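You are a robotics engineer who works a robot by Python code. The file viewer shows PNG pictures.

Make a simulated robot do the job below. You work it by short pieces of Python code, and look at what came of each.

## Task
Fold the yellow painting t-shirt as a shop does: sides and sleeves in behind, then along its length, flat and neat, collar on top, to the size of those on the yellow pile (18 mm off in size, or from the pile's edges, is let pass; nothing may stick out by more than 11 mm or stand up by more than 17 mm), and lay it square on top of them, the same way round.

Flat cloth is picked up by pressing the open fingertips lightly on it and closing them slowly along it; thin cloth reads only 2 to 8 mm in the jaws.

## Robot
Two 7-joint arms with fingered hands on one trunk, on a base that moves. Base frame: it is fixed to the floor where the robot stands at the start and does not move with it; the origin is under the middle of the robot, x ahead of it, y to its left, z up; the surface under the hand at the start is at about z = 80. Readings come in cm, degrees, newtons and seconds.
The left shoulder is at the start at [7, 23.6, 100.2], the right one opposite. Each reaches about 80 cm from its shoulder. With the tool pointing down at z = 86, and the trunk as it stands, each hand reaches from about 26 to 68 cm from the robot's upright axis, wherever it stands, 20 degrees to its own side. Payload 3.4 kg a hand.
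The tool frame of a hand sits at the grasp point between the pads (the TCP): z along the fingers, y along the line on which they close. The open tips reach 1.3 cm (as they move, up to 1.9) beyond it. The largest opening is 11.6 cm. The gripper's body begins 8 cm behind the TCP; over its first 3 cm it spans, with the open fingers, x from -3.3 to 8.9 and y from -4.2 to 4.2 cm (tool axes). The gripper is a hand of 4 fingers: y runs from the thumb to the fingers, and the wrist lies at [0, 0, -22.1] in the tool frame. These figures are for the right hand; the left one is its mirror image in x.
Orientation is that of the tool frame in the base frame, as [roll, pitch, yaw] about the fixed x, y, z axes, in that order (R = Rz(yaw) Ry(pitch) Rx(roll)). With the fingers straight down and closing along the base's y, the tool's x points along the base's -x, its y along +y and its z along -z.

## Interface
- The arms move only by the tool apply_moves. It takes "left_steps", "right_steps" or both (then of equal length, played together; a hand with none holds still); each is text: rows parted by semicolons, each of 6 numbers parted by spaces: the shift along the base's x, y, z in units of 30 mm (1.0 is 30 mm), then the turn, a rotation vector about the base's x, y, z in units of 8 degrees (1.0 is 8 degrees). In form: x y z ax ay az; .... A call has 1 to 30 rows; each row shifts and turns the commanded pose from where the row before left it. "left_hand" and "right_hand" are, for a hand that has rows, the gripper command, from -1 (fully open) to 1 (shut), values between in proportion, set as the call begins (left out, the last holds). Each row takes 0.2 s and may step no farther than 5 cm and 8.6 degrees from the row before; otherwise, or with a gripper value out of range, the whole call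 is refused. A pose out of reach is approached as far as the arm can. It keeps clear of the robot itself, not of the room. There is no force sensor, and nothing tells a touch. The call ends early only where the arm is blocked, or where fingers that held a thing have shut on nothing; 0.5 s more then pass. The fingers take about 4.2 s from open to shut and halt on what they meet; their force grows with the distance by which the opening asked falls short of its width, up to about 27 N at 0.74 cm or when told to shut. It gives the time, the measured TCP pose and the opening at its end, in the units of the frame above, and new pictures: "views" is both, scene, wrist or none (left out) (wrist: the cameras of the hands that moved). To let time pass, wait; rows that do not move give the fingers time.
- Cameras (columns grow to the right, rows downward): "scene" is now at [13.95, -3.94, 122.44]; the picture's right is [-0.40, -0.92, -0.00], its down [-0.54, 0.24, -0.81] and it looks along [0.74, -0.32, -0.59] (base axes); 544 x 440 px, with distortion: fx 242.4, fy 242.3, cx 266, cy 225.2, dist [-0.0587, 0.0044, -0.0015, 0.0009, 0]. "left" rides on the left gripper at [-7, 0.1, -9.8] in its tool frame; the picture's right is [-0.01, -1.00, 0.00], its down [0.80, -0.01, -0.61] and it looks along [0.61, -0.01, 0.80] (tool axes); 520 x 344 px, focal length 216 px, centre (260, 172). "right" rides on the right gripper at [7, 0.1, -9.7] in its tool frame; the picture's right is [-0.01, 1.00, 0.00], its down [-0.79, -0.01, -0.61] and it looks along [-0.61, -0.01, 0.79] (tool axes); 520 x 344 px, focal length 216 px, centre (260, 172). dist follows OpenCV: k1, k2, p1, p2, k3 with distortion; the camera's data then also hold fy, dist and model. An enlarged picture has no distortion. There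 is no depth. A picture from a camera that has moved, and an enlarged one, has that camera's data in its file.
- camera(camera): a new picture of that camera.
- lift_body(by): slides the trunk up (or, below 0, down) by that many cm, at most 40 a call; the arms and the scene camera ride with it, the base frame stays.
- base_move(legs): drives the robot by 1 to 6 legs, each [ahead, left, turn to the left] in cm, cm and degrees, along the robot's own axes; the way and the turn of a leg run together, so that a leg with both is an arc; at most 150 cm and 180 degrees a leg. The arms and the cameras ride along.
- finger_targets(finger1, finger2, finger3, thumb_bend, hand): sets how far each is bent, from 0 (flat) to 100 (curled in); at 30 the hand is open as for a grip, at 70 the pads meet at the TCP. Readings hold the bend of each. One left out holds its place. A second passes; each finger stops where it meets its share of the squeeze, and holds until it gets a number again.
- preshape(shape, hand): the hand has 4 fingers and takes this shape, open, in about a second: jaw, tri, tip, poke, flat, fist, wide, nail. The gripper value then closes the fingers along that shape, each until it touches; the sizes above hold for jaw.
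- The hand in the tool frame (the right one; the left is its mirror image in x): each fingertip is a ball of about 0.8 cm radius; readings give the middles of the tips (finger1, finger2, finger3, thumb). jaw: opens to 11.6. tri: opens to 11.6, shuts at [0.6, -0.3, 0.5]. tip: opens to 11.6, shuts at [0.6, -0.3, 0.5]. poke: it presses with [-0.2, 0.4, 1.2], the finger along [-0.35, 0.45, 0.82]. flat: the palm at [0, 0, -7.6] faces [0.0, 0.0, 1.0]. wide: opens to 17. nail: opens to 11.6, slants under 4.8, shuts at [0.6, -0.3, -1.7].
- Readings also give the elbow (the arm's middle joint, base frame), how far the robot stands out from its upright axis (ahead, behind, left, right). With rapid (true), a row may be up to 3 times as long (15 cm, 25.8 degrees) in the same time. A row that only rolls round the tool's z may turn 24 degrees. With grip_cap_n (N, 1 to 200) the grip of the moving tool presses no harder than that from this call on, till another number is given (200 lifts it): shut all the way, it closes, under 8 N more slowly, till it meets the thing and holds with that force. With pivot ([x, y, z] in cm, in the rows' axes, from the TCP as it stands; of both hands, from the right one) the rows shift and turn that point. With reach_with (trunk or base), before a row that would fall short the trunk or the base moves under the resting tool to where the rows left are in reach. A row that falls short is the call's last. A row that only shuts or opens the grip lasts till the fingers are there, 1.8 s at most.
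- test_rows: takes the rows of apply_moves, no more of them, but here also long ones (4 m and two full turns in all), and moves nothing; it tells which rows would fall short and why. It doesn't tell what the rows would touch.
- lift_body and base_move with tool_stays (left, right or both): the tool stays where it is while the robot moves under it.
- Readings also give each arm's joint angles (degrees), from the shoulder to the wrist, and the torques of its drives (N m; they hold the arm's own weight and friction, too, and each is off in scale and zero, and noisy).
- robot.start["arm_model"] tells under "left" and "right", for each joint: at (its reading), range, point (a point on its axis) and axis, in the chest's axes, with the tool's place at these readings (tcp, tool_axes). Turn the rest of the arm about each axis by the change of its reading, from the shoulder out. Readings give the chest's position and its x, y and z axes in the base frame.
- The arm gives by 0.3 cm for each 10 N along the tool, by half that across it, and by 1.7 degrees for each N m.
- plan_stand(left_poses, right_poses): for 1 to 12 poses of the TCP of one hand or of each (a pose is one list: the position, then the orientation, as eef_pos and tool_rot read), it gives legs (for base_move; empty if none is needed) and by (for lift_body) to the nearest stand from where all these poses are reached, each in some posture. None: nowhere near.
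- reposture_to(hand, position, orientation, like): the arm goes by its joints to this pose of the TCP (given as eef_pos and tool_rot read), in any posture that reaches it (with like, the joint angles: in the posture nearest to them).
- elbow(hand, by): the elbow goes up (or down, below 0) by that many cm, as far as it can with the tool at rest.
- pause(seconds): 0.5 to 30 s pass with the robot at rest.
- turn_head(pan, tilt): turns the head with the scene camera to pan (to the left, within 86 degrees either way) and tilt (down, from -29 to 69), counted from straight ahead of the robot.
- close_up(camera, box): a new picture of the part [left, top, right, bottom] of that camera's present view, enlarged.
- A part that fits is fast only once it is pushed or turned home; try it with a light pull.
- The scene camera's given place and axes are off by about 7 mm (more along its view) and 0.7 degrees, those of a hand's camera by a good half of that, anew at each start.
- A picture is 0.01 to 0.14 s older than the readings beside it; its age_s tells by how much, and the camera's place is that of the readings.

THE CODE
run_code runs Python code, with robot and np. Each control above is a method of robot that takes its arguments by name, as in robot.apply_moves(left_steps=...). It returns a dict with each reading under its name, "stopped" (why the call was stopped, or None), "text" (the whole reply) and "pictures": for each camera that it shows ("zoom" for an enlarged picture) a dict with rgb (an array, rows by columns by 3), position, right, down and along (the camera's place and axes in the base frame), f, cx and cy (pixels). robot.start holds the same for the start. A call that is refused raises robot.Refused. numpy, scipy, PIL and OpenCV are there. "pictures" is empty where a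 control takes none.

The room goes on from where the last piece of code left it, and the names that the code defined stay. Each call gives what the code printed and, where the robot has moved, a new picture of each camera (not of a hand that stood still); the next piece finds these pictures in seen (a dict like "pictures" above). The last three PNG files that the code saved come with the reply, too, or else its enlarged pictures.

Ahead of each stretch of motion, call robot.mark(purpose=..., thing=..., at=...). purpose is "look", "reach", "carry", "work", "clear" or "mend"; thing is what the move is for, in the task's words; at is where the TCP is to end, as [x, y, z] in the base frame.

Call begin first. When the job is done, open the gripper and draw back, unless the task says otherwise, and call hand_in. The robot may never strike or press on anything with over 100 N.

Request:
begin()

```text
The code runs in /workdir/runs/start0.
time: 0.0
left_eef_pos: [54.61, 4.53, 104.97]
left_tool_rot: [180.0, 0.0, 180.0]
left_width: 11.59
left_shape: jaw
left_bend: [30.0, 30.0, 30.0, 30.0]
left_fingertips: [[-1.84, 6.61, 0.54], [1.87, 6.59, 0.45], [1.91, -6.63, 0.51], [-1.91, -6.55, 0.42]]
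left_joint angles: [119.9, -6.8, -90.2, 23.5, -73.7, 115.2, -56.1]
left_joint torques: [11.61, 2.84, 1.91, -0.98, -0.02, 0.05, -0.08]
left_elbow: [30.3, 17.5, 113.5]
right_eef_pos: [35.51, -31.53, 103.58]
right_tool_rot: [179.9, -0.1, 180.0]
right_width: 11.59
right_shape: jaw
right_bend: [30.0, 30.0, 30.0, 30.0]
right_fingertips: [[1.82, 6.6, 0.44], [-1.9, 6.57, 0.45], [-1.9, -6.58, 0.52], [1.9, -6.62, 0.41]]
right_joint angles: [154.1, 66.8, -115.6, 107.2, -56.2, 115.2, 132.4]
right_joint torques: [6.68, -6.62, 5.06, -2.74, 0.01, 0.08, 0.02]
right_elbow: [13.9, -47.7, 111.5]
trunk travel left (down, up): [-50.8, 43.2]
robot x, y, heading: [-0.1, -0.37, 0.2]
stands out: [64.0, 26.0, 29.0, 55.0]
chest position: [0.26, -0.14, 100.15]
chest axes: [[1.0, 0.0, -0.0026], [0.0, 1.0, 0.0014], [0.0026, -0.0014, 1.0]]
head pan, tilt: [-23.6, 35.9]
at 0 s; pictures: scene, right, left
```

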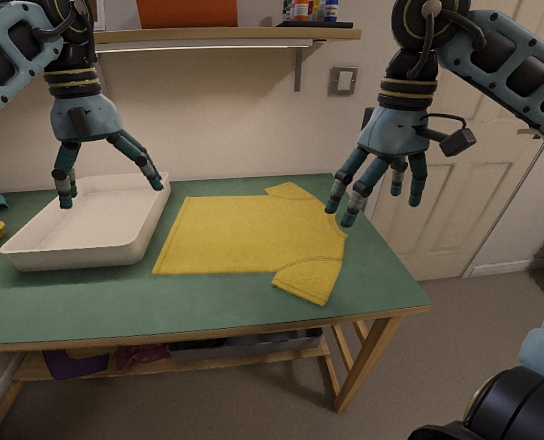

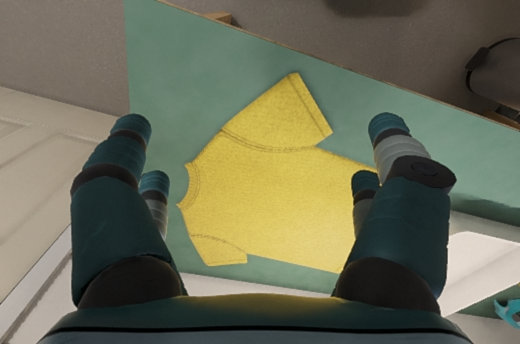

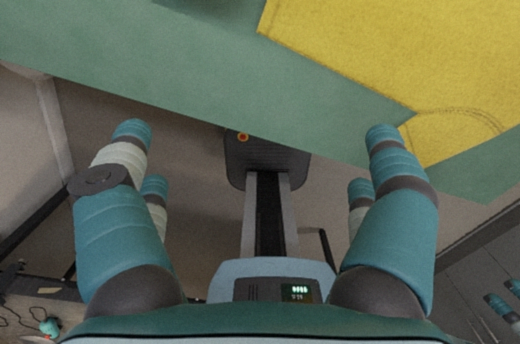

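```python
import pickle
from PIL import Image
print(robot.start.keys())
S0=robot.start['pictures']
for k,v in S0.items():
    print(k,{a:(b if a!='rgb' else b.shape) for a,b in v.items()})
print(robot.start['arm_model'])
z0=robot.close_up(camera='scene',box=[130,160,380,330])
robot.mark(purpose='look',thing='yellow pile',at=robot.start['left_eef_pos'])
r=robot.turn_head(pan=22,tilt=38)
print(r['text'])
S1=r['pictures']['scene']
```

```text
dict_keys(['stopped', 'text', 'time', 'left_eef_pos', 'left_tool_rot', 'left_width', 'left_shape', 'left_bend', 'left_fingertips', 'left_joint angles', 'left_joint torques', 'left_elbow', 'right_eef_pos', 'right_tool_rot', 'right_width', 'right_shape', 'right_bend', 'right_fingertips', 'right_joint angles', 'right_joint torques', 'right_elbow', 'trunk travel left (down, up)', 'robot x, y, heading', 'stands out', 'chest position', 'chest axes', 'head pan, tilt', 'pictures', 'arm_model'])
scene {'position': array([ 13.95,  -3.94, 122.44]), 'right': array([-4.004e-01, -9.163e-01, -2.000e-04]), 'down': array([-0.5392,  0.2358, -0.8085]), 'along': array([ 0.7409, -0.3236, -0.5885]), 'f': 242.4, 'cx': 266.0, 'cy': 225.2, 'fy': 242.3, 'dist': array([-0.0587,  0.0044, -0.0015,  0.0009,  0.    ]), 'model': 'radial', 'age_s': 0.042, 'rgb': (440, 544, 3)}
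right {'position': array([ 28.62, -31.45, 113.35]), 'right': array([ 9.2e-03,  1.0e+00, -2.0e-04]), 'down': array([ 0.7949, -0.0073,  0.6067]), 'along': array([ 0.6067, -0.0057, -0.7949]), 'f': 215.7, 'cx': 260.0, 'cy': 172.0, 'age_s': 0.031, 'rgb': (344, 520, 3)}
left {'position': array([ 61.58,   4.65, 114.77]), 'right': array([ 0.0084, -1.    ,  0.0018]), 'down': array([-0.7959, -0.0055,  0.6053]), 'along': array([-0.6053, -0.0065, -0.796 ]), 'f': 215.7, 'cx': 260.0, 'cy': 172.0, 'age_s': 0.035, 'rgb': (344, 520, 3)}
{'left': {'at': [119.88, -6.78, -90.24, 23.5, -73.66, 115.18, -56.09], 'range': [[-66.0, 170.0], [-23.0, 147.0], [-147.0, 147.0], [2.0, 144.0], [-164.0, 164.0], [-115.0, 115.0], [-172.0, 172.0]], 'point': [[6.74, 17.06, 0.0], [6.74, 23.75, -0.01], [13.79, 22.78, 4.07], [29.97, 17.69, 13.41], [38.48, 15.28, 18.33], [53.93, 4.88, 27.24], [53.96, 4.86, 21.74]], 'axis': [[0.0, -1.0, 0.0014], [-0.5005, 0.0012, 0.8658], [-0.8597, 0.1174, -0.4971], [0.5009, 0.003, -0.8655], [-0.7485, 0.5036, -0.4314], [0.5579, 0.8299, 0.0007], [-0.006, 0.0031, 1.0]], 'slides': [False, False, False, False, False, False, False], 'tcp': [54.06, 4.81, 5.1], 'tool_axes': [[-1.0, 0.0001, -0.006], [0.0001, 1.0, -0.0031], [0.006, -0.0031, -1.0]]}, 'right': {'at': [154.09, 66.76, -115.62, 107.15, -56.25, 115.21, 132.45], 'range': [[-66.0, 170.0], [-23.0, 147.0], [-147.0, 147.0], [2.0, 144.0], [-164.0, 164.0], [-115.0, 115.0], [-172.0, 172.0]], 'point': [[6.74, -16.78, 0.05], [6.74, -23.47, 0.06], [8.15, -31.01, 2.99], [13.58, -47.57, 11.41], [21.15, -43.84, 17.02], [34.88, -31.22, 25.85], [34.91, -31.23, 20.35]], 'axis': [[0.0, -1.0, 0.0014], [0.9006, -0.0006, -0.4346], [0.1715, -0.9184, 0.3567], [-0.6395, 0.1716, 0.7494], [0.6655, 0.6116, 0.4278], [-0.6753, 0.7375, -0.0037], [0.0041, -0.0013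, -1.0]], 'slides': [False, False, False, False, False, False, False], 'tcp': [34.97, -31.25, 3.7], 'tool_axes': [[-1.0, -0.0006, -0.0041], [-0.0006, 1.0, -0.0013], [0.0041, -0.0013, -1.0]]}}
time: 1.5
left_eef_pos: [54.56, 4.53, 104.96]
left_tool_rot: [180.0, 0.0, 180.0]
left_width: 11.59
left_shape: jaw
left_bend: [30.0, 30.0, 30.0, 30.0]
left_fingertips: [[-1.84, 6.61, 0.54], [1.87, 6.59, 0.45], [1.91, -6.63, 0.51], [-1.91, -6.55, 0.42]]
left_joint angles: [119.9, -6.7, -90.2, 23.7, -73.6, 115.2, -56.0]
left_joint torques: [11.46, 3.05, 1.85, -0.97, -0.12, 0.16, -0.06]
left_elbow: [30.3, 17.6, 113.5]
right_eef_pos: [35.57, -31.51, 103.6]
right_tool_rot: [179.9, -0.1, 180.0]
right_width: 11.59
right_shape: jaw
right_bend: [30.0, 30.0, 30.0, 30.0]
right_fingertips: [[1.82, 6.6, 0.44], [-1.9, 6.57, 0.45], [-1.9, -6.58, 0.52], [1.9, -6.62, 0.41]]
right_joint angles: [154.0, 66.6, -115.6, 106.9, -56.2, 115.2, 132.4]
right_joint torques: [6.8, -6.6, 5.04, -2.48, 0.03, 0.06, -0.01]
right_elbow: [13.9, -47.7, 111.5]
trunk travel left (down, up): [-50.8, 43.2]
robot x, y, heading: [-0.1, -0.37, 0.2]
stands out: [64.0, 26.0, 29.0, 55.0]
chest position: [0.26, -0.13, 100.15]
chest axes: [[1.0, 0.0, -0.0026], [0.0, 1.0, 0.0013], [0.0026, -0.0013, 1.0]]
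head pan, tilt: [22.0, 38.0]
at 2 s; pictures: scene, 002_zoom.png
```

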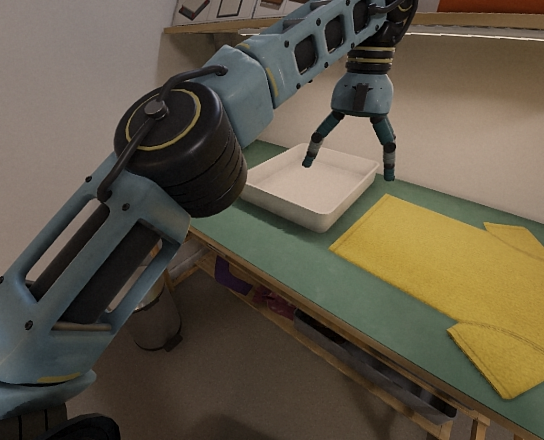

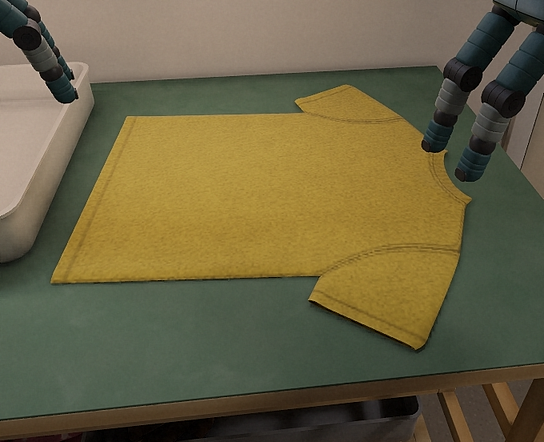

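```python
import cv2
def ray(p,u,v):
    if p.get('dist') is not None and np.any(p.get('dist')):
        K=np.array([[p['f'],0,p['cx']],[0,p.get('fy',p['f']),p['cy']],[0,0,1.]])
        xy=cv2.undistortPointsIter(np.array([[[u,v]]],float),K,np.array(p['dist']),None,None,(3,100,1e-9))[0,0]
    else:
        xy=((u-p['cx'])/p['f'],(v-p['cy'])/p.get('fy',p['f']))
    d=np.array(p['along'])+xy[0]*np.array(p['right'])+xy[1]*np.array(p['down'])
    return np.array(p['position'],float),d/np.linalg.norm(d)
def onz(p,u,v,z):
    o,d=ray(p,u,v); return o+d*(z-o[2])/d[2]
def proj(p,P):
    P=np.atleast_2d(P)-np.array(p['position'])
    x=P@np.array(p['right']);y=P@np.array(p['down']);z=P@np.array(p['along'])
    x=x/z;y=y/z
    if p.get('dist') is not None:
        k1,k2,p1,p2,k3=p['dist'];r2=x*x+y*y
        g=1+k1*r2+k2*r2**2+k3*r2**3
        x,y=x*g+2*p1*x*y+p2*(r2+2*x*x), y*g+p1*(r2+2*y*y)+2*p2*x*y
    return np.stack([x*p['f']+p['cx'],y*p.get('fy',p['f'])+p['cy']],1)
def tri(obs):
    A=np.zeros((3,3));b=np.zeros(3);R=[]
    for p,u,v in obs:
        o,d=ray(p,u,v);M=np.eye(3)-np.outer(d,d);A+=M;b+=M@o;R.append((M,o))
    X=np.linalg.solve(A,b)
    return X,[round(float(np.linalg.norm(M@(X-o))),2) for M,o in R]
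np.set_printoptions(precision=2,suppress=True,linewidth=150)
Z0=z0['pictures']['zoom']
print({a:b for a,b in Z0.items() if a!='rgb'})
print('near sleeve corner a',tri([(Z0,420,349),(S0['right'],297,72)]))
print('near sleeve corner b',tri([(Z0,309,299),(S0['right'],333,132),(S0['left'],398,128)]))
print('near hem',tri([(Z0,51,283),(S0['left'],257,32),(S1,329,248)]))
print('far sleeve',tri([(Z0,348,85),(S0['right'],207,266)]))
print('far sleeve',tri([(Z0,295,100),(S0['right'],247,263)]))
for n,(u,v) in dict(nh=(51,283),fh=(127,116),na=(320,277),fa=(303,113),nc=(471,200),nsl=(420,349),nsl2=(309,299),fs=(348,85),fs2=(295,100)).items():
    print(n,onz(Z0,u,v,80))
for n,(u,v) in dict(tfr=(431,304),tbr=(332,174),tf=(0,343),tb=(0,194),tb2=(200,179)).items():
    print(n,onz(S0['scene'],u,v,80))
for k in S0: Image.fromarray(S0[k]['rgb']).resize((S0[k]['rgb'].shape[1]*2,S0[k]['rgb'].shape[0]*2),Image.LANCZOS).save(k+'_s0.png')
```

```text
{'position': array([ 13.95,  -3.94, 122.44]), 'right': array([-0.4 , -0.92, -0.  ]), 'down': array([-0.54,  0.24, -0.81]), 'along': array([ 0.74, -0.32, -0.59]), 'f': 512.2, 'cx': 297.2, 'cy': 176.3, 'age_s': 0.042}
near sleeve corner a (array([ 36.  , -26.28,  81.05]), [0.2, 0.2])
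near sleeve corner b (array([ 45.49, -19.26,  80.88]), [0.38, 0.34, 0.11])
near hem (array([59.06,  5.09, 81.25]), [0.29, 0.14, 0.29])
far sleeve (array([ 90.76, -48.03,  79.16]), [0.41, 0.41])
far sleeve (array([ 87.52, -35.75,  80.12]), [0.42, 0.42])
nh [59.99  5.37 80.  ]
fh [94.61 -7.97 80.  ]
na [ 48.99 -22.    80.  ]
fa [ 83.7  -35.48  80.  ]
nc [ 53.28 -46.22  80.  ]
nsl [ 36.77 -26.8   80.  ]
nsl2 [ 46.64 -19.58  80.  ]
fs [ 90.09 -47.54  80.  ]
fs2 [ 88.57 -36.11  80.  ]
tfr [ 27.59 -47.74  80.  ]
tbr [ 89.88 -67.52  80.  ]
tf [52.72 33.95 80.  ]
tb [128.76  61.37  80.  ]
tb2 [107.37 -15.46  80.  ]
at 2 s; pictures: scene_s0.png, right_s0.png, left_s0.png
```

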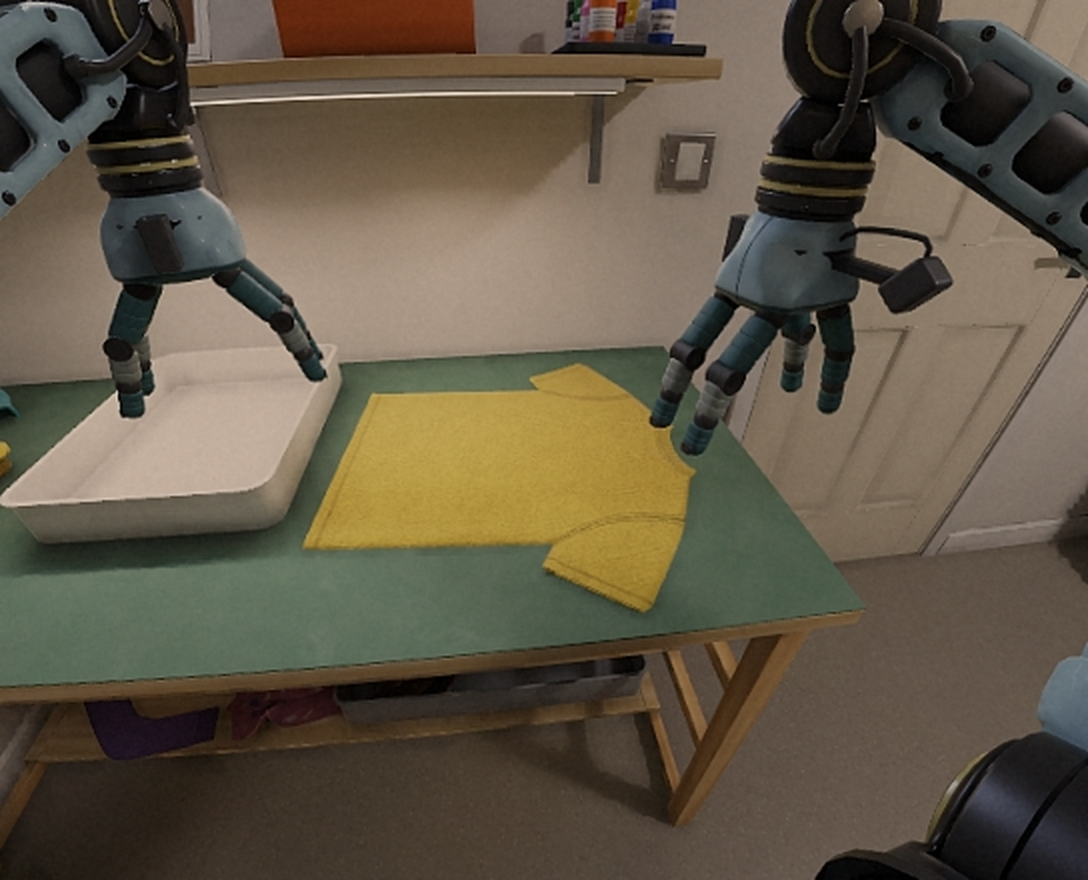

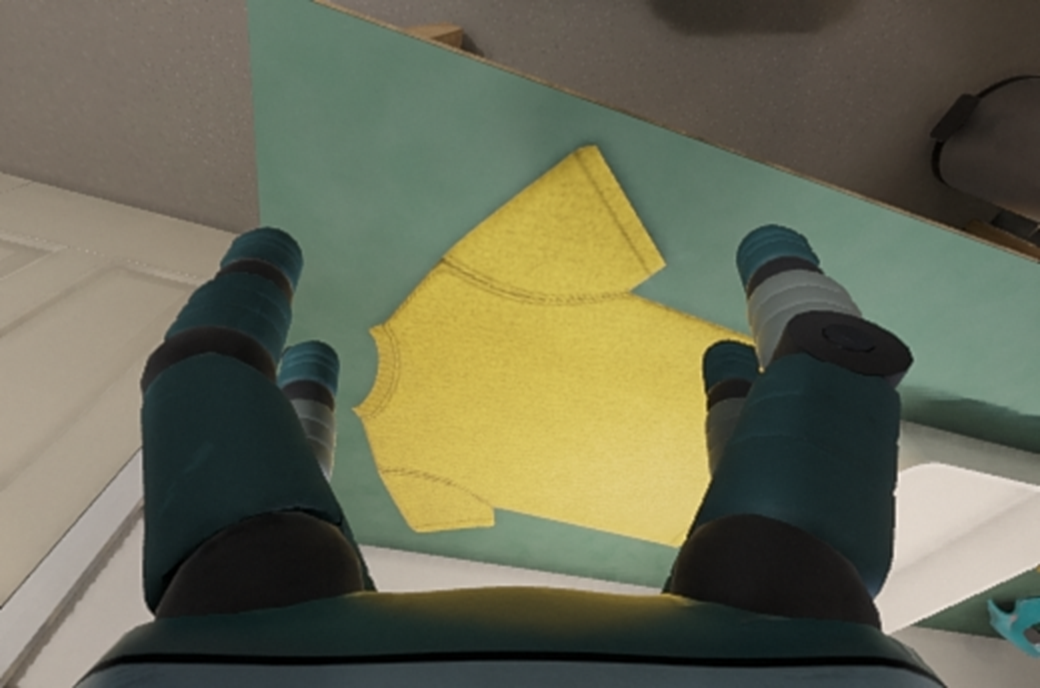

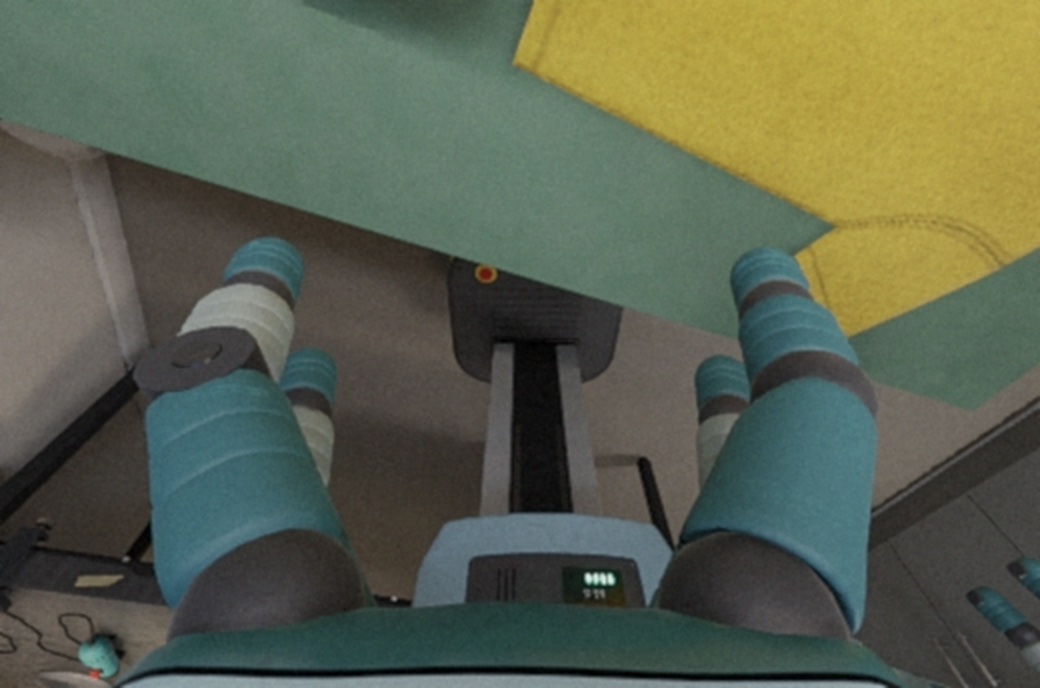

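```python
za=robot.close_up(camera='right',box=[160,130,260,230])['pictures']['zoom']
zb=robot.close_up(camera='left',box=[190,100,350,320])['pictures']['zoom']
zc=robot.close_up(camera='scene',box=[160,220,544,440])['pictures']['zoom']
A=np.array([np.cos(np.radians(-17.1)),np.sin(np.radians(-17.1)),0]);L=np.array([-A[1],A[0],0])
def T(P): P=np.array(P); return np.array([P@A,P@L,P[2]])
print('foot',T(onz(S0['scene'],338,413,0)))
for z in (30,40,50): print(z,T(onz(S0['scene'],322,354,z)),T(onz(S0['scene'],20,381,z)))
for z in (20,25,30,35): print(z,onz(S0['left'],243,137,z),onz(S0['left'],225,130,z),onz(S0['left'],311,155,z),onz(S0['left'],240,189,z),onz(S0['left'],300,187,z))
print(onz(S0['scene'],3,229,83),T(onz(S0['scene'],3,229,83)))
```

```text
foot [ 43.37 -33.61   0.  ]
30 [ 55.74 -25.68  30.  ] [55.26 85.35 30.  ]
40 [ 51.27 -22.86  40.  ] [50.85 76.15 40.  ]
50 [ 46.81 -20.05  50.  ] [46.44 66.96 50.  ]
20 [11.05 12.41 20.  ] [14.75 20.91 20.  ] [  0.83 -22.6   20.  ] [-23.1   15.51  20.  ] [-21.31 -19.54  20.  ]
25 [13.72 12.   25.  ] [17.22 20.05 25.  ] [  4.03 -21.17  25.  ] [-18.64  14.94  25.  ] [-16.93 -18.26  25.  ]
30 [16.39 11.59 30.  ] [19.69 19.19 30.  ] [  7.24 -19.73  30.  ] [-14.17  14.37  30.  ] [-12.56 -16.98  30.  ]
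35 [19.05 11.18 35.  ] [22.17 18.34 35.  ] [ 10.44 -18.29  35.  ] [-9.7  13.79 35.  ] [ -8.19 -15.71  35.  ]
[92.38 45.48 83.  ] [74.92 70.64 83.  ]
at 2 s; pictures: 005_zoom.png, 006_zoom.png, 007_zoom.png
```

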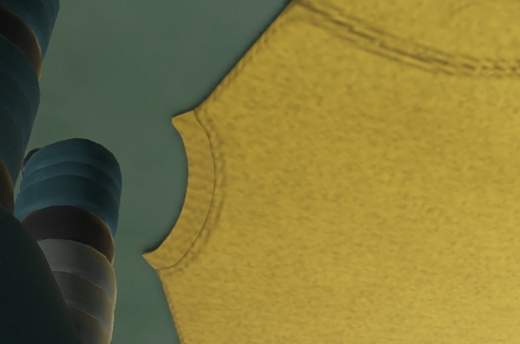

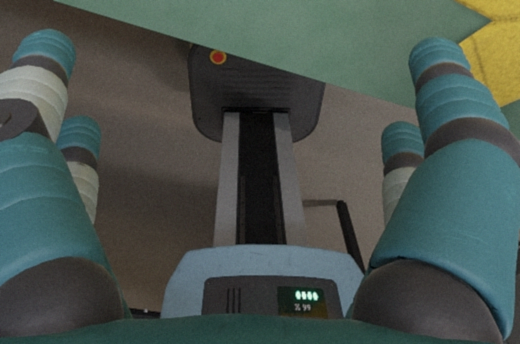

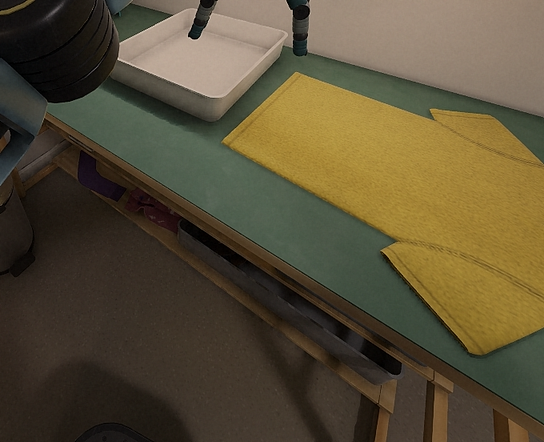

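```python
from scipy.spatial.transform import Rotation as Ro
def B(a,l,z): return a*A+l*L+np.array([0,0,z])
# wall shelf
def ona(p,u,v,a):
    o,d=ray(p,u,v); return T(o+d*(a-o@A)/(d@A))
for a in (80,85,90): print('shelf front',a,ona(S0['scene'],361,37,a),ona(S0['scene'],361,29,a))
print('bracket',ona(S0['scene'],297,91,107),ona(S0['scene'],297,50,107),'back corner',ona(S0['scene'],326,41,107))
print('tray', [T(onz(S0['scene'],u,v,80)) for u,v in [(137,263),(18,272)]],[T(onz(S0['scene'],u,v,87)) for u,v in [(138,242),(0,249),(168,174)]])
def toolR(head,tilt=0,side=0):
    # head: direction (deg, base) of tool -x ; tilt: fingers lean towards +A; side: fingers lean towards +L
    R=Ro.from_euler('xyz',[180,0,180+head],degrees=True)
    return Ro.from_rotvec(A*np.radians(side))*Ro.from_rotvec(-L*np.radians(tilt))*R
def pose(P,R): return list(map(float,P))+list(map(float,R.as_euler('xyz',degrees=True)))
H=-21.5
print(toolR(H,30).apply([0,0,1]))
for tl in (0,15,30):
    r=robot.plan_stand(left_poses=[pose(B(90,18,81),toolR(H,tl)),pose(B(74,19,83),toolR(H,60))],right_poses=[pose(B(96,-14,81),toolR(H+180,tl)),pose(B(66,-12,83),toolR(H+180,60))])
    print(tl,r['text'])
```

```text
shelf front 80 [ 80.   -29.01 125.95] [ 80.   -28.7  127.46]
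shelf front 85 [ 85.   -31.25 126.22] [ 85.   -30.92 127.84]
shelf front 90 [ 90.   -33.5  126.49] [ 90.   -33.14 128.23]
bracket [107.   -21.02 111.41] [107.   -20.2  123.44] back corner [107.   -29.51 126.02]
tray [array([60.13, 27.48, 80.  ]), array([59.6 , 57.24, 80.  ])] [array([59.64, 24.91, 87.  ]), array([60.33, 57.93, 87.  ]), array([97.58, 26.02, 87.  ])]
[ 0.48 -0.15 -0.87]
0 legs: [[37.5, 0.0, 0.0], [0.0, 0.0, -15.0]]
by: 20.0
15 legs: [[37.5, 0.0, 0.0], [0.0, 0.0, -15.0]]
by: 20.0
30 legs: [[37.5, 0.0, 0.0], [0.0, 0.0, -15.0]]
by: 20.0
at 2 s; pictures: scene
```

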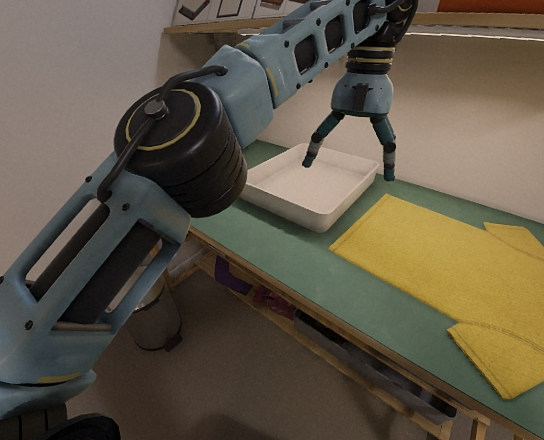

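```python
from scipy.optimize import least_squares
AM=robot.start['arm_model']
def fk(h,q):
    m=AM[h];R=np.eye(3);t=np.zeros(3);pts=[]
    for i in range(7):
        p=np.array(m['point'][i]);ax=np.array(m['axis'][i]);ax=ax/np.linalg.norm(ax)
        pts.append(R@p+t)
        Ri=Ro.from_rotvec(ax*np.radians(q[i]-m['at'][i])).as_matrix()
        t=t+R@(p-Ri@p);R=R@Ri
    return R@np.array(m['tcp'])+t,R@np.array(m['tool_axes']).T,pts
def ik(h,P,R,base,q0,wq=0.002):
    # base=(x,y,zchest,heading)
    Rb=Ro.from_euler('z',base[3],degrees=True).as_matrix()
    Pc=Rb.T@(np.array(P)-np.array(base[:3]));Rc=Rb.T@R.as_matrix()
    lo,hi=np.array(AM[h]['range']).T
    def f(q):
        p,Rr,_=fk(h,q)
        return np.r_[p-Pc,20*Ro.from_matrix(Rr@Rc.T).as_rotvec(),wq*(q-q0)]
    s=least_squares(f,np.clip(q0,lo+1.1,hi-1.1),bounds=(lo+1,hi-1))
    p,Rr,pts=fk(h,s.x)
    return s.x,np.linalg.norm(s.fun[:6]),T(Rb@pts[3]+np.array(base[:3]))
for h in AM:
    p=np.array(AM[h]['point']);print(h,np.linalg.norm(p[3]-p[1]),np.linalg.norm(p[5]-p[3]))
    print(fk(h,np.zeros(7))[0], fk(h,[0,0,0,90,0,0,0])[0],fk(h,[0,0,0,90,0,0,0])[1])
qn={'left':np.array([60,40,-50,60,-40,70,-50.]),'right':np.array([60,40,-50,60,-40,70,-50.])}
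for a0,zc in [(24,110),(24,118),(27,115)]:
    base=list(B(a0,3,zc))+[-20]
    print('stand',a0,zc)
    for h,P,R in [('left',B(90,17,81),toolR(H,0)),('left',B(90,17,81),toolR(H,20)),('left',B(74,18,83),toolR(H,60)),('left',B(57,18,81),toolR(H,30)),('left',B(74,18,83),toolR(H,-20)),
                  ('right',B(96,-14,81),toolR(H+180,0)),('right',B(96,-14,81),toolR(H+180,20)),('right',B(96,-14,81),toolR(H+180,30)),('right',B(66,-12,83),toolR(H+180,60)),('right',B(48,-10,81),toolR(H+180,20)),('right',B(80,-12,83),toolR(H+180,-20))]:
        q,e,el=ik(h,P,R,base,qn[h]);print(h,T(P),np.round(q),round(e,2),el)
```

```text
left 27.503688843498793 30.486826663331165
[  6.94  23.63 -79.85] [ 62.17  23.7  -30.09] [[ 0. -0.  1.]
 [ 1.  0. -0.]
 [-0.  1.  0.]]
right 27.503056193812355 30.48813047728575
[  6.94 -23.56 -79.8 ] [ 62.18 -23.5  -30.02] [[ 0. -0.  1.]
 [ 1.  0. -0.]
 [-0.  1.  0.]]
stand 24 110
left [90. 17. 81.] [ 84.  -0. -95.  12. -87.  81. -80.] 0.83 [ 58.9   22.06 106.77]
left [90. 17. 81.] [  80.   26.  -89.   64. -110.   69.  -50.] 0.0 [ 57.82  34.58 105.66]
left [74. 18. 83.] [ 113.   30. -146.  131. -163.   75.   39.] 1.27 [ 56.03  37.46 117.28]
left [57. 18. 81.] [  82.   48. -109.  143. -137.   90.   10.] 3.92 [ 52.71  44.01 106.26]
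left [74. 18. 83.] [ 80.  30. -85.  69. -84. 102. -51.] 0.0 [ 57.26  36.28 105.9 ]
right [ 96. -14.  81.] [ 83.  -3. -93.  11. -89.  70. -74.] 6.23 [ 56.71 -18.01 106.76]
right [ 96. -14.  81.] [ 82.  -3. -97.  11. -90.  59. -72.] 1.32 [ 56.58 -17.69 106.04]
right [ 96. -14.  81.] [  81.    9.  -95.   36. -104.   53.  -55.] 0.0 [ 56.56 -23.69 105.79]
right [ 66. -12.  83.] [ 112.   19. -146.  140. -163.   86.   57.] 1.18 [ 54.56 -29.25 117.74]
right [ 48. -10.  81.] [  52.   33.  -86.  143. -137.  114.   13.] 4.79 [ 48.38 -34.37  95.33]
right [ 80. -12.  83.] [ 84.  -5. -94.  12. -83. 102. -71.] 0.69 [ 56.6  -16.73 107.21]
stand 24 118
left [90. 17. 81.] [ 76.  -0. -97.  11. -87.  71. -80.] 1.83 [ 58.21  22.15 111.07]
left [90. 17. 81.] [  74.   22.  -93.   55. -112.   59.  -51.] 0.0 [ 57.65  32.53 110.42]
left [74. 18. 83.] [  99.   21. -146.  118. -163.   77.   44.] 2.89 [ 58.44  33.48 119.83]
left [57. 18. 81.] [  80.   51. -130.  142. -163.   79.   19.] 0.02 [ 51.41  45.13 112.94]
left [74. 18. 83.] [ 74.  27. -90.  63. -87.  93. -56.] 0.0 [ 57.12  34.79 110.85]
right [ 96. -14.  81.] [ 76.  -3. -95.  11. -90.  61. -74.] 7.27 [ 56.06 -18.08 111.26]
right [ 96. -14.  81.] [ 74.  -3. -99.  11. -91.  49. -71.] 2.61 [ 55.76 -17.79 110.29]
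right [ 96. -14.  81.] [  73.   -3. -100.   12.  -94.   42.  -67.] 0.47 [ 55.51 -17.64 109.56]
right [ 66. -12.  83.] [  97.   12. -146.  126. -163.   88.   58.] 3.01 [ 56.47 -26.3  119.02]
right [ 48. -10.  81.] [  41.   46.  -97.  143. -163.   96.    8.] 1.35 [ 42.15 -39.15 101.93]
right [ 80. -12.  83.] [ 77.  -5. -95.  11. -85.  92. -72.] 1.61 [ 55.98 -16.8  111.61]
stand 27 115
left [90. 17. 81.] [ 79.  10. -94.  32. -90.  78. -69.] 0.0 [ 61.9   26.91 109.61]
left [90. 17. 81.] [  73.   30.  -88.   72. -117.   66.  -44.] 0.0 [ 59.58  36.26 107.82]
left [74. 18. 83.] [ 103.   23. -146.  128. -163.   83.   45.] 2.53 [ 60.98  34.42 118.61]
left [57. 18. 81.] [  77.   43. -124.  143. -156.   90.   22.] 3.2 [ 56.34  42.37 108.5 ]
left [74. 18. 83.] [ 74.  34. -86.  77. -87.  96. -48.] 0.0 [ 59.01  37.96 108.45]
right [ 96. -14.  81.] [ 79.  -3. -95.  11. -89.  69. -74.] 4.74 [ 59.34 -17.92 109.57]
right [ 96. -14.  81.] [ 78.   1. -97.  21. -94.  57. -66.] 0.01 [ 59.35 -19.84 108.98]
right [ 96. -14.  81.] [  75.   16.  -93.   49. -116.   51.  -45.] 0.0 [ 58.43 -26.89 108.04]
right [ 66. -12.  83.] [ -49.  -22.   -9.  136. -163.   28. -126.] 2.74 [15.92 -9.29 96.41]
right [ 48. -10.  81.] [  36.   36.  -94.  143. -163.  112.   10.] 4.07 [ 45.72 -35.18  95.68]
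right [ 80. -12.  83.] [ 79.   6. -93.  34. -84.  97. -60.] 0.0 [ 59.5  -22.31 109.82]
at 2 s; pictures: none, as the robot has not moved
```

```python
robot.mark(purpose='look',thing='yellow pile',at=[54.6,4.5,105])
r=robot.lift_body(by=20,tool_stays='both')
def show(r,keys=('time','stopped','left_eef_pos','left_tool_rot','left_width','left_joint angles','left_elbow','right_eef_pos','right_tool_rot','right_width','right_joint angles','right_elbow','robot x, y, heading','chest position','head pan, tilt')):
    for k in keys:
        if k in r: print(k,r[k], T(r[k]) if k.endswith('eef_pos') else '')
show(r)
```

```text
time 5.0 
stopped None 
left_eef_pos [54.54, 4.5, 104.84] [ 50.81  20.34 104.84]
left_tool_rot [180.0, 0.0, 180.0] 
left_width 11.59 
left_joint angles [102.1, 13.4, -95.9, 66.8, -78.1, 91.7, -37.0] 
left_elbow [33.7, 27.2, 125.5] 
right_eef_pos [35.54, -31.52, 103.47] [ 43.24 -19.68 103.47]
right_tool_rot [179.8, -0.2, -179.9] 
right_width 11.59 
right_joint angles [139.5, 83.9, -129.4, 129.6, -80.0, 94.5, 134.4] 
right_elbow [11.7, -50.6, 122.8] 
robot x, y, heading [-0.1, -0.37, 0.2] 
chest position [0.31, -0.14, 120.09] 
head pan, tilt [22.0, 38.0]
at 5 s; pictures: scene
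```

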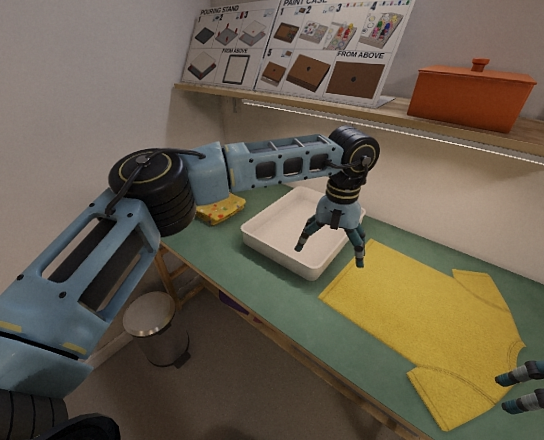

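```python
S2=seen['scene']
P2=robot.close_up(camera='scene',box=[175,165,275,246])['pictures']['zoom']
Z2=robot.close_up(camera='scene',box=[300,225,544,440])['pictures']['zoom']
```

```text
at 5 s; pictures: 014_zoom.png, 015_zoom.png
```

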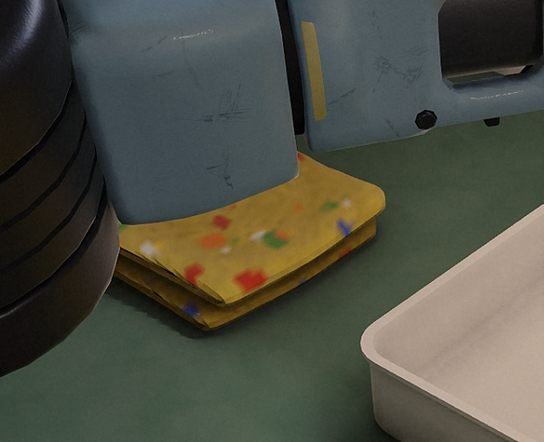

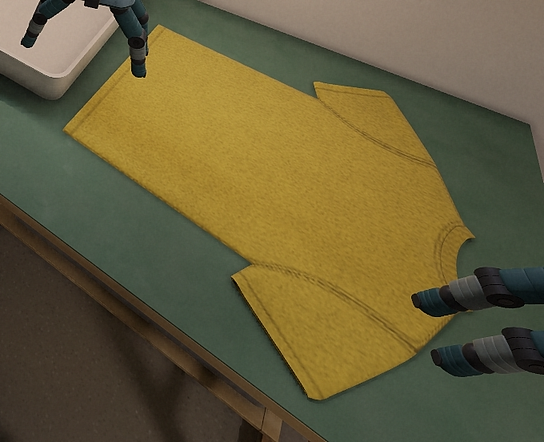

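```python
for n,o in dict(nh=[(Z0,51,283),(Z2,64,130)],fh=[(Z0,127,116),(Z2,160,25)],na=[(Z0,320,277),(Z2,252,264)],nsl=[(Z0,420,349),(Z2,312,400)],nsl2=[(Z0,309,299),(Z2,231,277)],fs=[(Z0,348,85),(Z2,386,92)],fs2=[(Z0,295,100),(Z2,314,82)]).items():
    X,e=tri(o);print(n,T(X),e,T(onz(*o[1],80.5)))
for z in (83,84,85): print(z,[T(onz(P2,u,v,z)) for u,v in [(225,302),(385,198),(303,151)]])
robot.mark(purpose='reach',thing='yellow painting t-shirt',at=[54.5,4.5,104.8])
tgt=B(14,3,0)
r=robot.base_move(legs=[[float(tgt[0]),float(tgt[1]),-20.5]],tool_stays='both')
show(r)
```

```text
nh [55.96 22.7  79.97] [0.18, 0.18] [55.75 22.47 80.5 ]
fh [91.56 19.69 80.78] [0.21, 0.21] [92.1  19.59 80.5 ]
na [53.67 -6.74 79.62] [0.06, 0.06] [53.11 -6.6  80.5 ]
nsl [ 42.77 -14.64  80.38] [0.03, 0.03] [ 42.7  -14.56  80.5 ]
nsl2 [49.58 -4.85 80.87] [0.04, 0.04] [49.78 -4.88 80.5 ]
fs [100.75 -19.15  79.69] [0.06, 0.06] [ 99.62 -18.87  80.5 ]
fs2 [93.87 -8.33 80.74] [0.01, 0.01] [94.19 -8.4  80.5 ]
83 [array([60.32, 72.6 , 83.  ]), array([78.55, 73.14, 83.  ]), array([79.66, 84.07, 83.  ])]
84 [array([59.51, 71.5 , 84.  ]), array([77.43, 72.02, 84.  ]), array([78.52, 82.77, 84.  ])]
85 [array([58.7 , 70.39, 85.  ]), array([76.31, 70.91, 85.  ]), array([77.38, 81.47, 85.  ])]
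time 8.8 
stopped None 
left_eef_pos [54.59, 4.56, 104.91] [ 50.84  20.41 104.91]
left_tool_rot [180.0, 0.2, 179.8] 
left_width 11.59 
left_joint angles [108.3, 68.3, -94.6, 132.0, -77.0, 94.7, -5.7] 
left_elbow [48.6, 34.4, 124.0] 
right_eef_pos [35.53, -31.5, 103.6] [ 43.22 -19.66 103.6 ]
right_tool_rot [179.8, -0.2, 179.8] 
right_width 11.59 
right_joint angles [135.5, 61.3, -121.7, 142.4, -69.7, 80.1, 143.0] 
right_elbow [15.1, -53.8, 130.0] 
robot x, y, heading [13.75, -3.75, -20.6] 
chest position [14.01, -3.84, 120.18] 
head pan, tilt [22.0, 38.0]
at 9 s; pictures: scene
```

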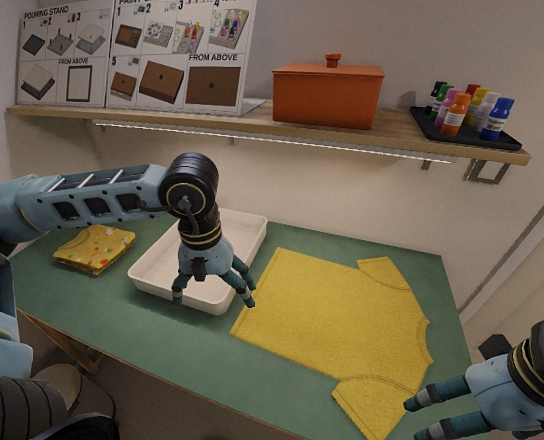

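```python
S3=seen['scene']
P3=robot.close_up(camera='scene',box=[45,210,141,288])['pictures']['zoom']
Z3=robot.close_up(camera='scene',box=[215,240,462,440])['pictures']['zoom']
def big(p,name,s=2):
    im=Image.fromarray(p['rgb']);im.resize((im.width*s,im.height*s),Image.LANCZOS).save(name)
big(P3,'P3.png');big(Z3,'Z3.png');big(P2,'P2.png')
```

```text
at 9 s; pictures: P3.png, Z3.png, P2.png
```

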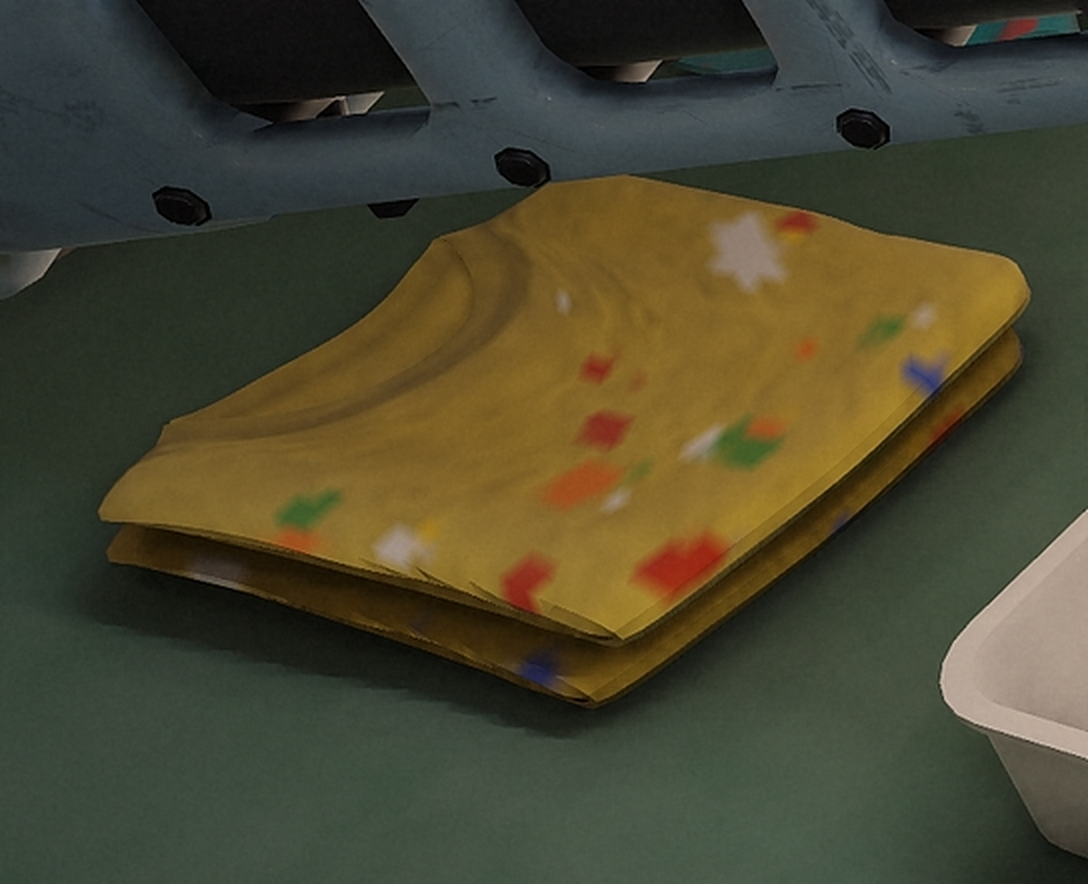

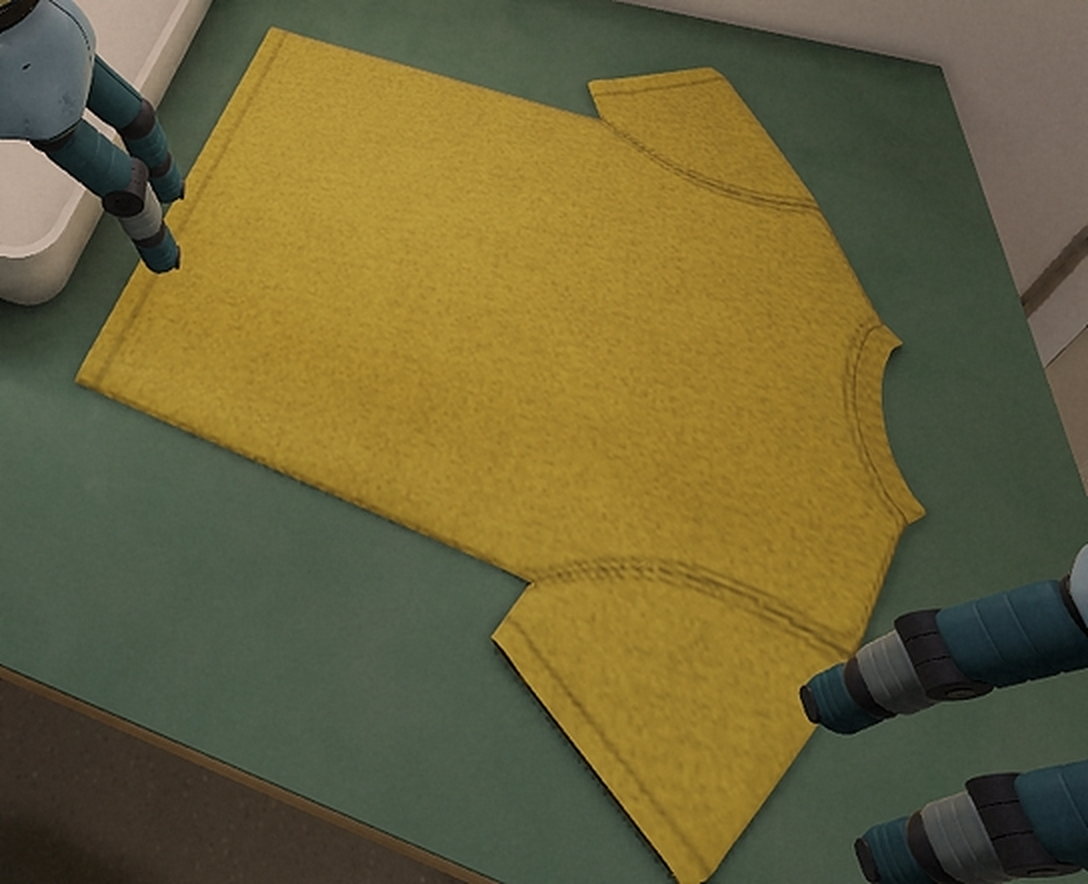

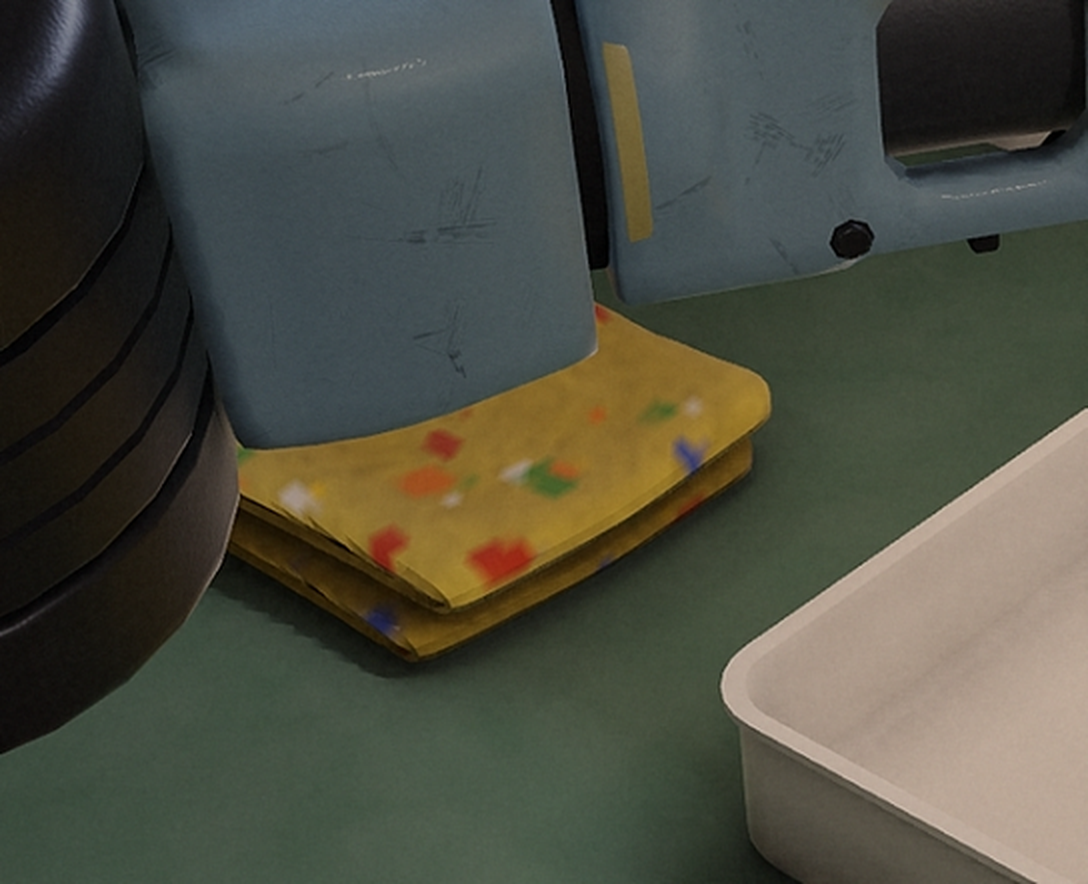

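```python
def h2(u,v): return ((u+.5)/2-.5,(v+.5)/2-.5)
pp=dict(tnr=((450,605),(621,638)),bnr=((418,659),(594,707)),tfr=((770,405),(1029,290)),org=((597,414),(806,349)),wd=((693,407),(923,316)),gr=((659,412),(884,329)),red=((442,443),(605,429)),ws=((297,497),(402,546)),bl=((381,622),(539,668)),w2=((452,499),(616,500)))
for n,(a,b) in pp.items():
    X,e=tri([(P2,*h2(*a)),(P3,*h2(*b))]);print(n,T(X),e)
sh={'nh':[(Z0,51,283),(Z2,64,130),(Z3,*h2(76,380)),(S0['left'],257,32)],'fh':[(Z0,127,116),(Z2,160,25),(Z3,*h2(271,28))],'na':[(Z0,320,277),(Z2,252,264),(Z3,*h2(531,583)),(S0['left'],417,113),(S0['right'],314,146)],
 'fa':[(Z0,303,113),(Z2,317,97),(Z3,*h2(600,119))],'nsl2':[(Z0,309,299),(Z2,231,277),(Z3,*h2(492,638)),(S0['right'],333,132),(S0['left'],398,128)],'fs':[(Z0,348,85),(Z2,386,92),(Z3,*h2(716,69)),(S0['right'],207,266)],'fs2':[(Z0,295,100),(Z2,314,82),(Z3,*h2(588,81)),(S0['right'],247,263)],
 'nc':[(Z0,471,200),(Z3,*h2(926,515)),(za,172,119)],'fc':[(Z2,474,238),(Z3,*h2(902,345)),(za,142,255)],'nsl':[(Z0,420,349),(Z2,312,400),(S0['right'],296,72)]}
for n,o in sh.items():
    X,e=tri(o);print(n,T(X),e)
for z in (83,84,85):
    print(z)
    for n,(u,v) in dict(nl=(99,516),nr=(621,638),fr=(1029,285),fr2=(1010,258),fl=(630,175),c1=(165,425),c2=(435,240),fl2=(548,185)).items(): print('  ',n,T(onz(P3,*h2(u,v),z)))
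```

```text
tnr [60.02 72.18 83.21] [0.12, 0.12]
bnr [58.53 72.68 81.35] [0.08, 0.08]
tfr [78.02 72.6  82.91] [0.14, 0.14]
org [72.23 76.86 83.67] [0.11, 0.11]
wd [74.53 73.58 84.21] [0.09, 0.09]
gr [73.92 74.97 83.71] [0.09, 0.09]
red [66.94 80.4  83.49] [0.12, 0.12]
ws [60.33 81.25 84.03] [0.11, 0.11]
bl [59.07 75.4  81.54] [0.03, 0.03]
w2 [64.25 76.71 83.8 ] [0.1, 0.1]
nh [55.07 22.24 81.15] [0.31, 0.19, 0.18, 0.15]
fh [91.42 19.7  80.86] [0.18, 0.24, 0.08]
na [52.65 -6.63 80.6 ] [0.13, 0.34, 0.32, 0.52, 0.46]
fa [90.5  -9.39 80.11] [0.15, 0.26, 0.18]
nsl2 [49.3  -4.92 80.94] [0.19, 0.23, 0.25, 0.53, 0.23]
fs [100.76 -19.28  79.32] [0.34, 0.31, 0.19, 0.5]
fs2 [94.66 -8.43 79.95] [0.33, 0.18, 0.06, 0.52]
nc [ 64.05 -28.53  80.02] [0.33, 0.24, 0.53]
fc [ 76.6  -29.94  78.95] [0.38, 0.13, 0.44]
nsl [ 42.35 -14.56  80.82] [0.12, 0.22, 0.34]
83
   nl [58.64 93.26 83.  ]
   nr [60.07 72.24 83.  ]
   fr [78.06 72.49 83.  ]
   fr2 [79.1 74.3 83. ]
   fl [78.47 92.16 83.  ]
   c1 [62.48 95.49 83.  ]
   c2 [73.03 95.77 83.  ]
   fl2 [76.96 94.65 83.  ]
84
   nl [58.12 91.74 84.  ]
   nr [59.53 71.07 84.  ]
   fr [77.22 71.32 84.  ]
   fr2 [78.24 73.1  84.  ]
   fl [77.62 90.65 84.  ]
   c1 [61.91 93.93 84.  ]
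   c2 [72.28 94.21 84.  ]
   fl2 [76.14 93.11 84.  ]
85
   nl [57.61 90.21 85.  ]
   nr [59.  69.9 85. ]
   fr [76.38 70.15 85.  ]
   fr2 [77.38 71.9  85.  ]
   fl [76.77 89.15 85.  ]
   c1 [61.33 92.37 85.  ]
   c2 [71.52 92.64 85.  ]
   fl2 [75.32 91.56 85.  ]
at 9 s; pictures: none, as the robot has not moved
```

```python
X,e=tri([(P2,*h2(722,690)),(P3,*h2(941,675))]);print('tray rim',T(X),e)
from scipy.spatial.transform import Slerp
HT=-17.1
def Rd(ang,tilt=0,side=0):
    # ang: angle (table frame) of tool +y (thumb->fingers); tilt: fingers lean to +A; side: lean to +L
    R=Ro.from_euler('xyz',[180,0,180+HT+ang-90],degrees=True)
    return Ro.from_rotvec(A*np.radians(side))*Ro.from_rotvec(-L*np.radians(tilt))*R
def meas(r,h): return np.array(r[h+'_eef_pos'],float),Ro.from_euler('xyz',r[h+'_tool_rot'],degrees=True)
CMD={h:meas(r,h) for h in ('left','right')}
def rows(start,seq):
    P,R=start;out=[]
    for P2_,R2 in seq:
        d=(P2_-P)/3;w=(R2*R.inv()).as_rotvec(degrees=True)/8
        out.append(' '.join('%.4f'%x for x in np.r_[d,w]));P,R=P2_,R2
    return '; '.join(out)
def ease(t): return t*t*(3-2*t)
def line(a,b,n,e=True):
    s=Slerp([0,1],Ro.concatenate([a[1],b[1]]));o=[]
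    for i in range(1,n+1):
        t=ease(i/n) if e else i/n
        o.append((a[0]+(b[0]-a[0])*t,s(t)))
    return o
def gv(w): return float(np.clip(1-2*w/11.6,-1,1))
LOG=[]
def go(left=None,right=None,wl=None,wr=None,test=False,**kw):
    global r
    a={}
    for h,s,w in (('left',left,wl),('right',right,wr)):
        if s is not None:
            a[h+'_steps']=rows(CMD[h],s)
            if w is not None and not test: a[h+'_hand']=gv(w)
    if test:
        t=robot.test_rows(**a);print(t['text']);return t
    r=robot.apply_moves(**a,**kw);LOG.append(r)
    for h,s in (('left',left),('right',right)):
        if s is not None:
            CMD[h]=s[-1]
            m=meas(r,h)
            print(h,'T',T(m[0]),'err',T(m[0]-s[-1][0]),'rot err',(m[1]*s[-1][1].inv()).as_rotvec(degrees=True),'w',r[h+'_width'],'bend',r[h+'_bend'])
    if r['stopped']: print('STOPPED',r['stopped'],r['text'])
    return r
print(T(Rd(175).apply([1,0,0])),T(Rd(175).apply([0,1,0])))
hl=(B(57.6,19.0,88),Rd(175.1)); hr=(B(48.3,-11.4,88),Rd(144.2))
sl=line(CMD['left'],hl,14);sr=line(CMD['right'],hr,14)
go(sl,sr,test=True)
```

```text
tray rim [59.98 57.88 86.61] [0.05, 0.05]
[-0.09 -1.    0.  ] [-1.    0.09  0.  ]
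every row is in reach
left fingertips at the last pose, as now bent (base frame): [[55.2, 5.5, 87.5], [53.7, 1.9, 87.5], [66.0, -3.0, 87.5], [67.4, 0.5, 87.5]]
right fingertips at the last pose, as now bent (base frame): [[37.2, -21.0, 87.5], [40.3, -18.7, 87.5], [48.2, -29.2, 87.5], [45.2, -31.5, 87.5]]
at 9 s; pictures: scene
```

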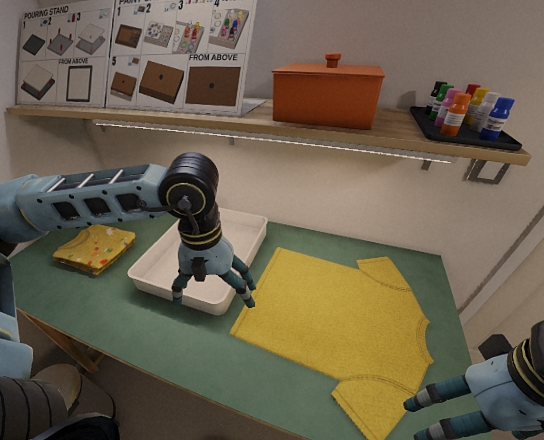

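```python
robot.mark(purpose='reach',thing='near side and sleeve of the yellow painting t-shirt',at=list(map(float,hl[0])))
go(sl,sr,wl=4.0,wr=4.4,views='both')
show(r);print(r['left_fingertips'],r['right_fingertips'])
V4=r['pictures']
for k in ('left','right'): big(V4[k],k+'4.png')
```

```text
left T [57.53 18.95 87.96] err [-0.07 -0.05 -0.04] rot err [-0.15  0.17  0.1 ] w 3.93 bend [56.0, 56.0, 56.0, 56.0]
right T [ 48.23 -11.42  88.  ] err [-0.07 -0.02  0.  ] rot err [-0.12  0.16 -0.  ] w 4.31 bend [55.0, 55.0, 55.0, 55.0]
time 12.8 
stopped None 
left_eef_pos [60.56, 1.2, 87.96] [57.53 18.95 87.96]
left_tool_rot [179.9, -0.2, -111.9] 
left_width 3.93 
left_joint angles [89.3, 55.8, -107.4, 114.2, -97.9, 73.6, 58.2] 
left_elbow [52.6, 29.4, 119.1] 
right_eef_pos [42.74, -25.1, 88.0] [ 48.23 -11.42  88.  ]
right_tool_rot [-180.0, -0.2, -142.9] 
right_width 4.31 
right_joint angles [107.8, 30.8, -127.0, 124.1, -92.3, 58.9, 121.3] 
right_elbow [30.3, -48.0, 126.1] 
robot x, y, heading [13.74, -3.75, -20.6] 
chest position [14.13, -3.82, 120.15] 
head pan, tilt [22.0, 38.0] 
[[-1.91, 2.76, 0.5], [1.89, 2.81, 0.54], [1.89, -2.73, 0.5], [-1.92, -2.83, 0.54]] [[1.95, 3.01, 0.54], [-1.91, 3.02, 0.54], [-1.96, -3.0, 0.51], [1.91, -2.96, 0.51]]
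at 13 s; pictures: scene, right, left, left4.png, right4.png
```

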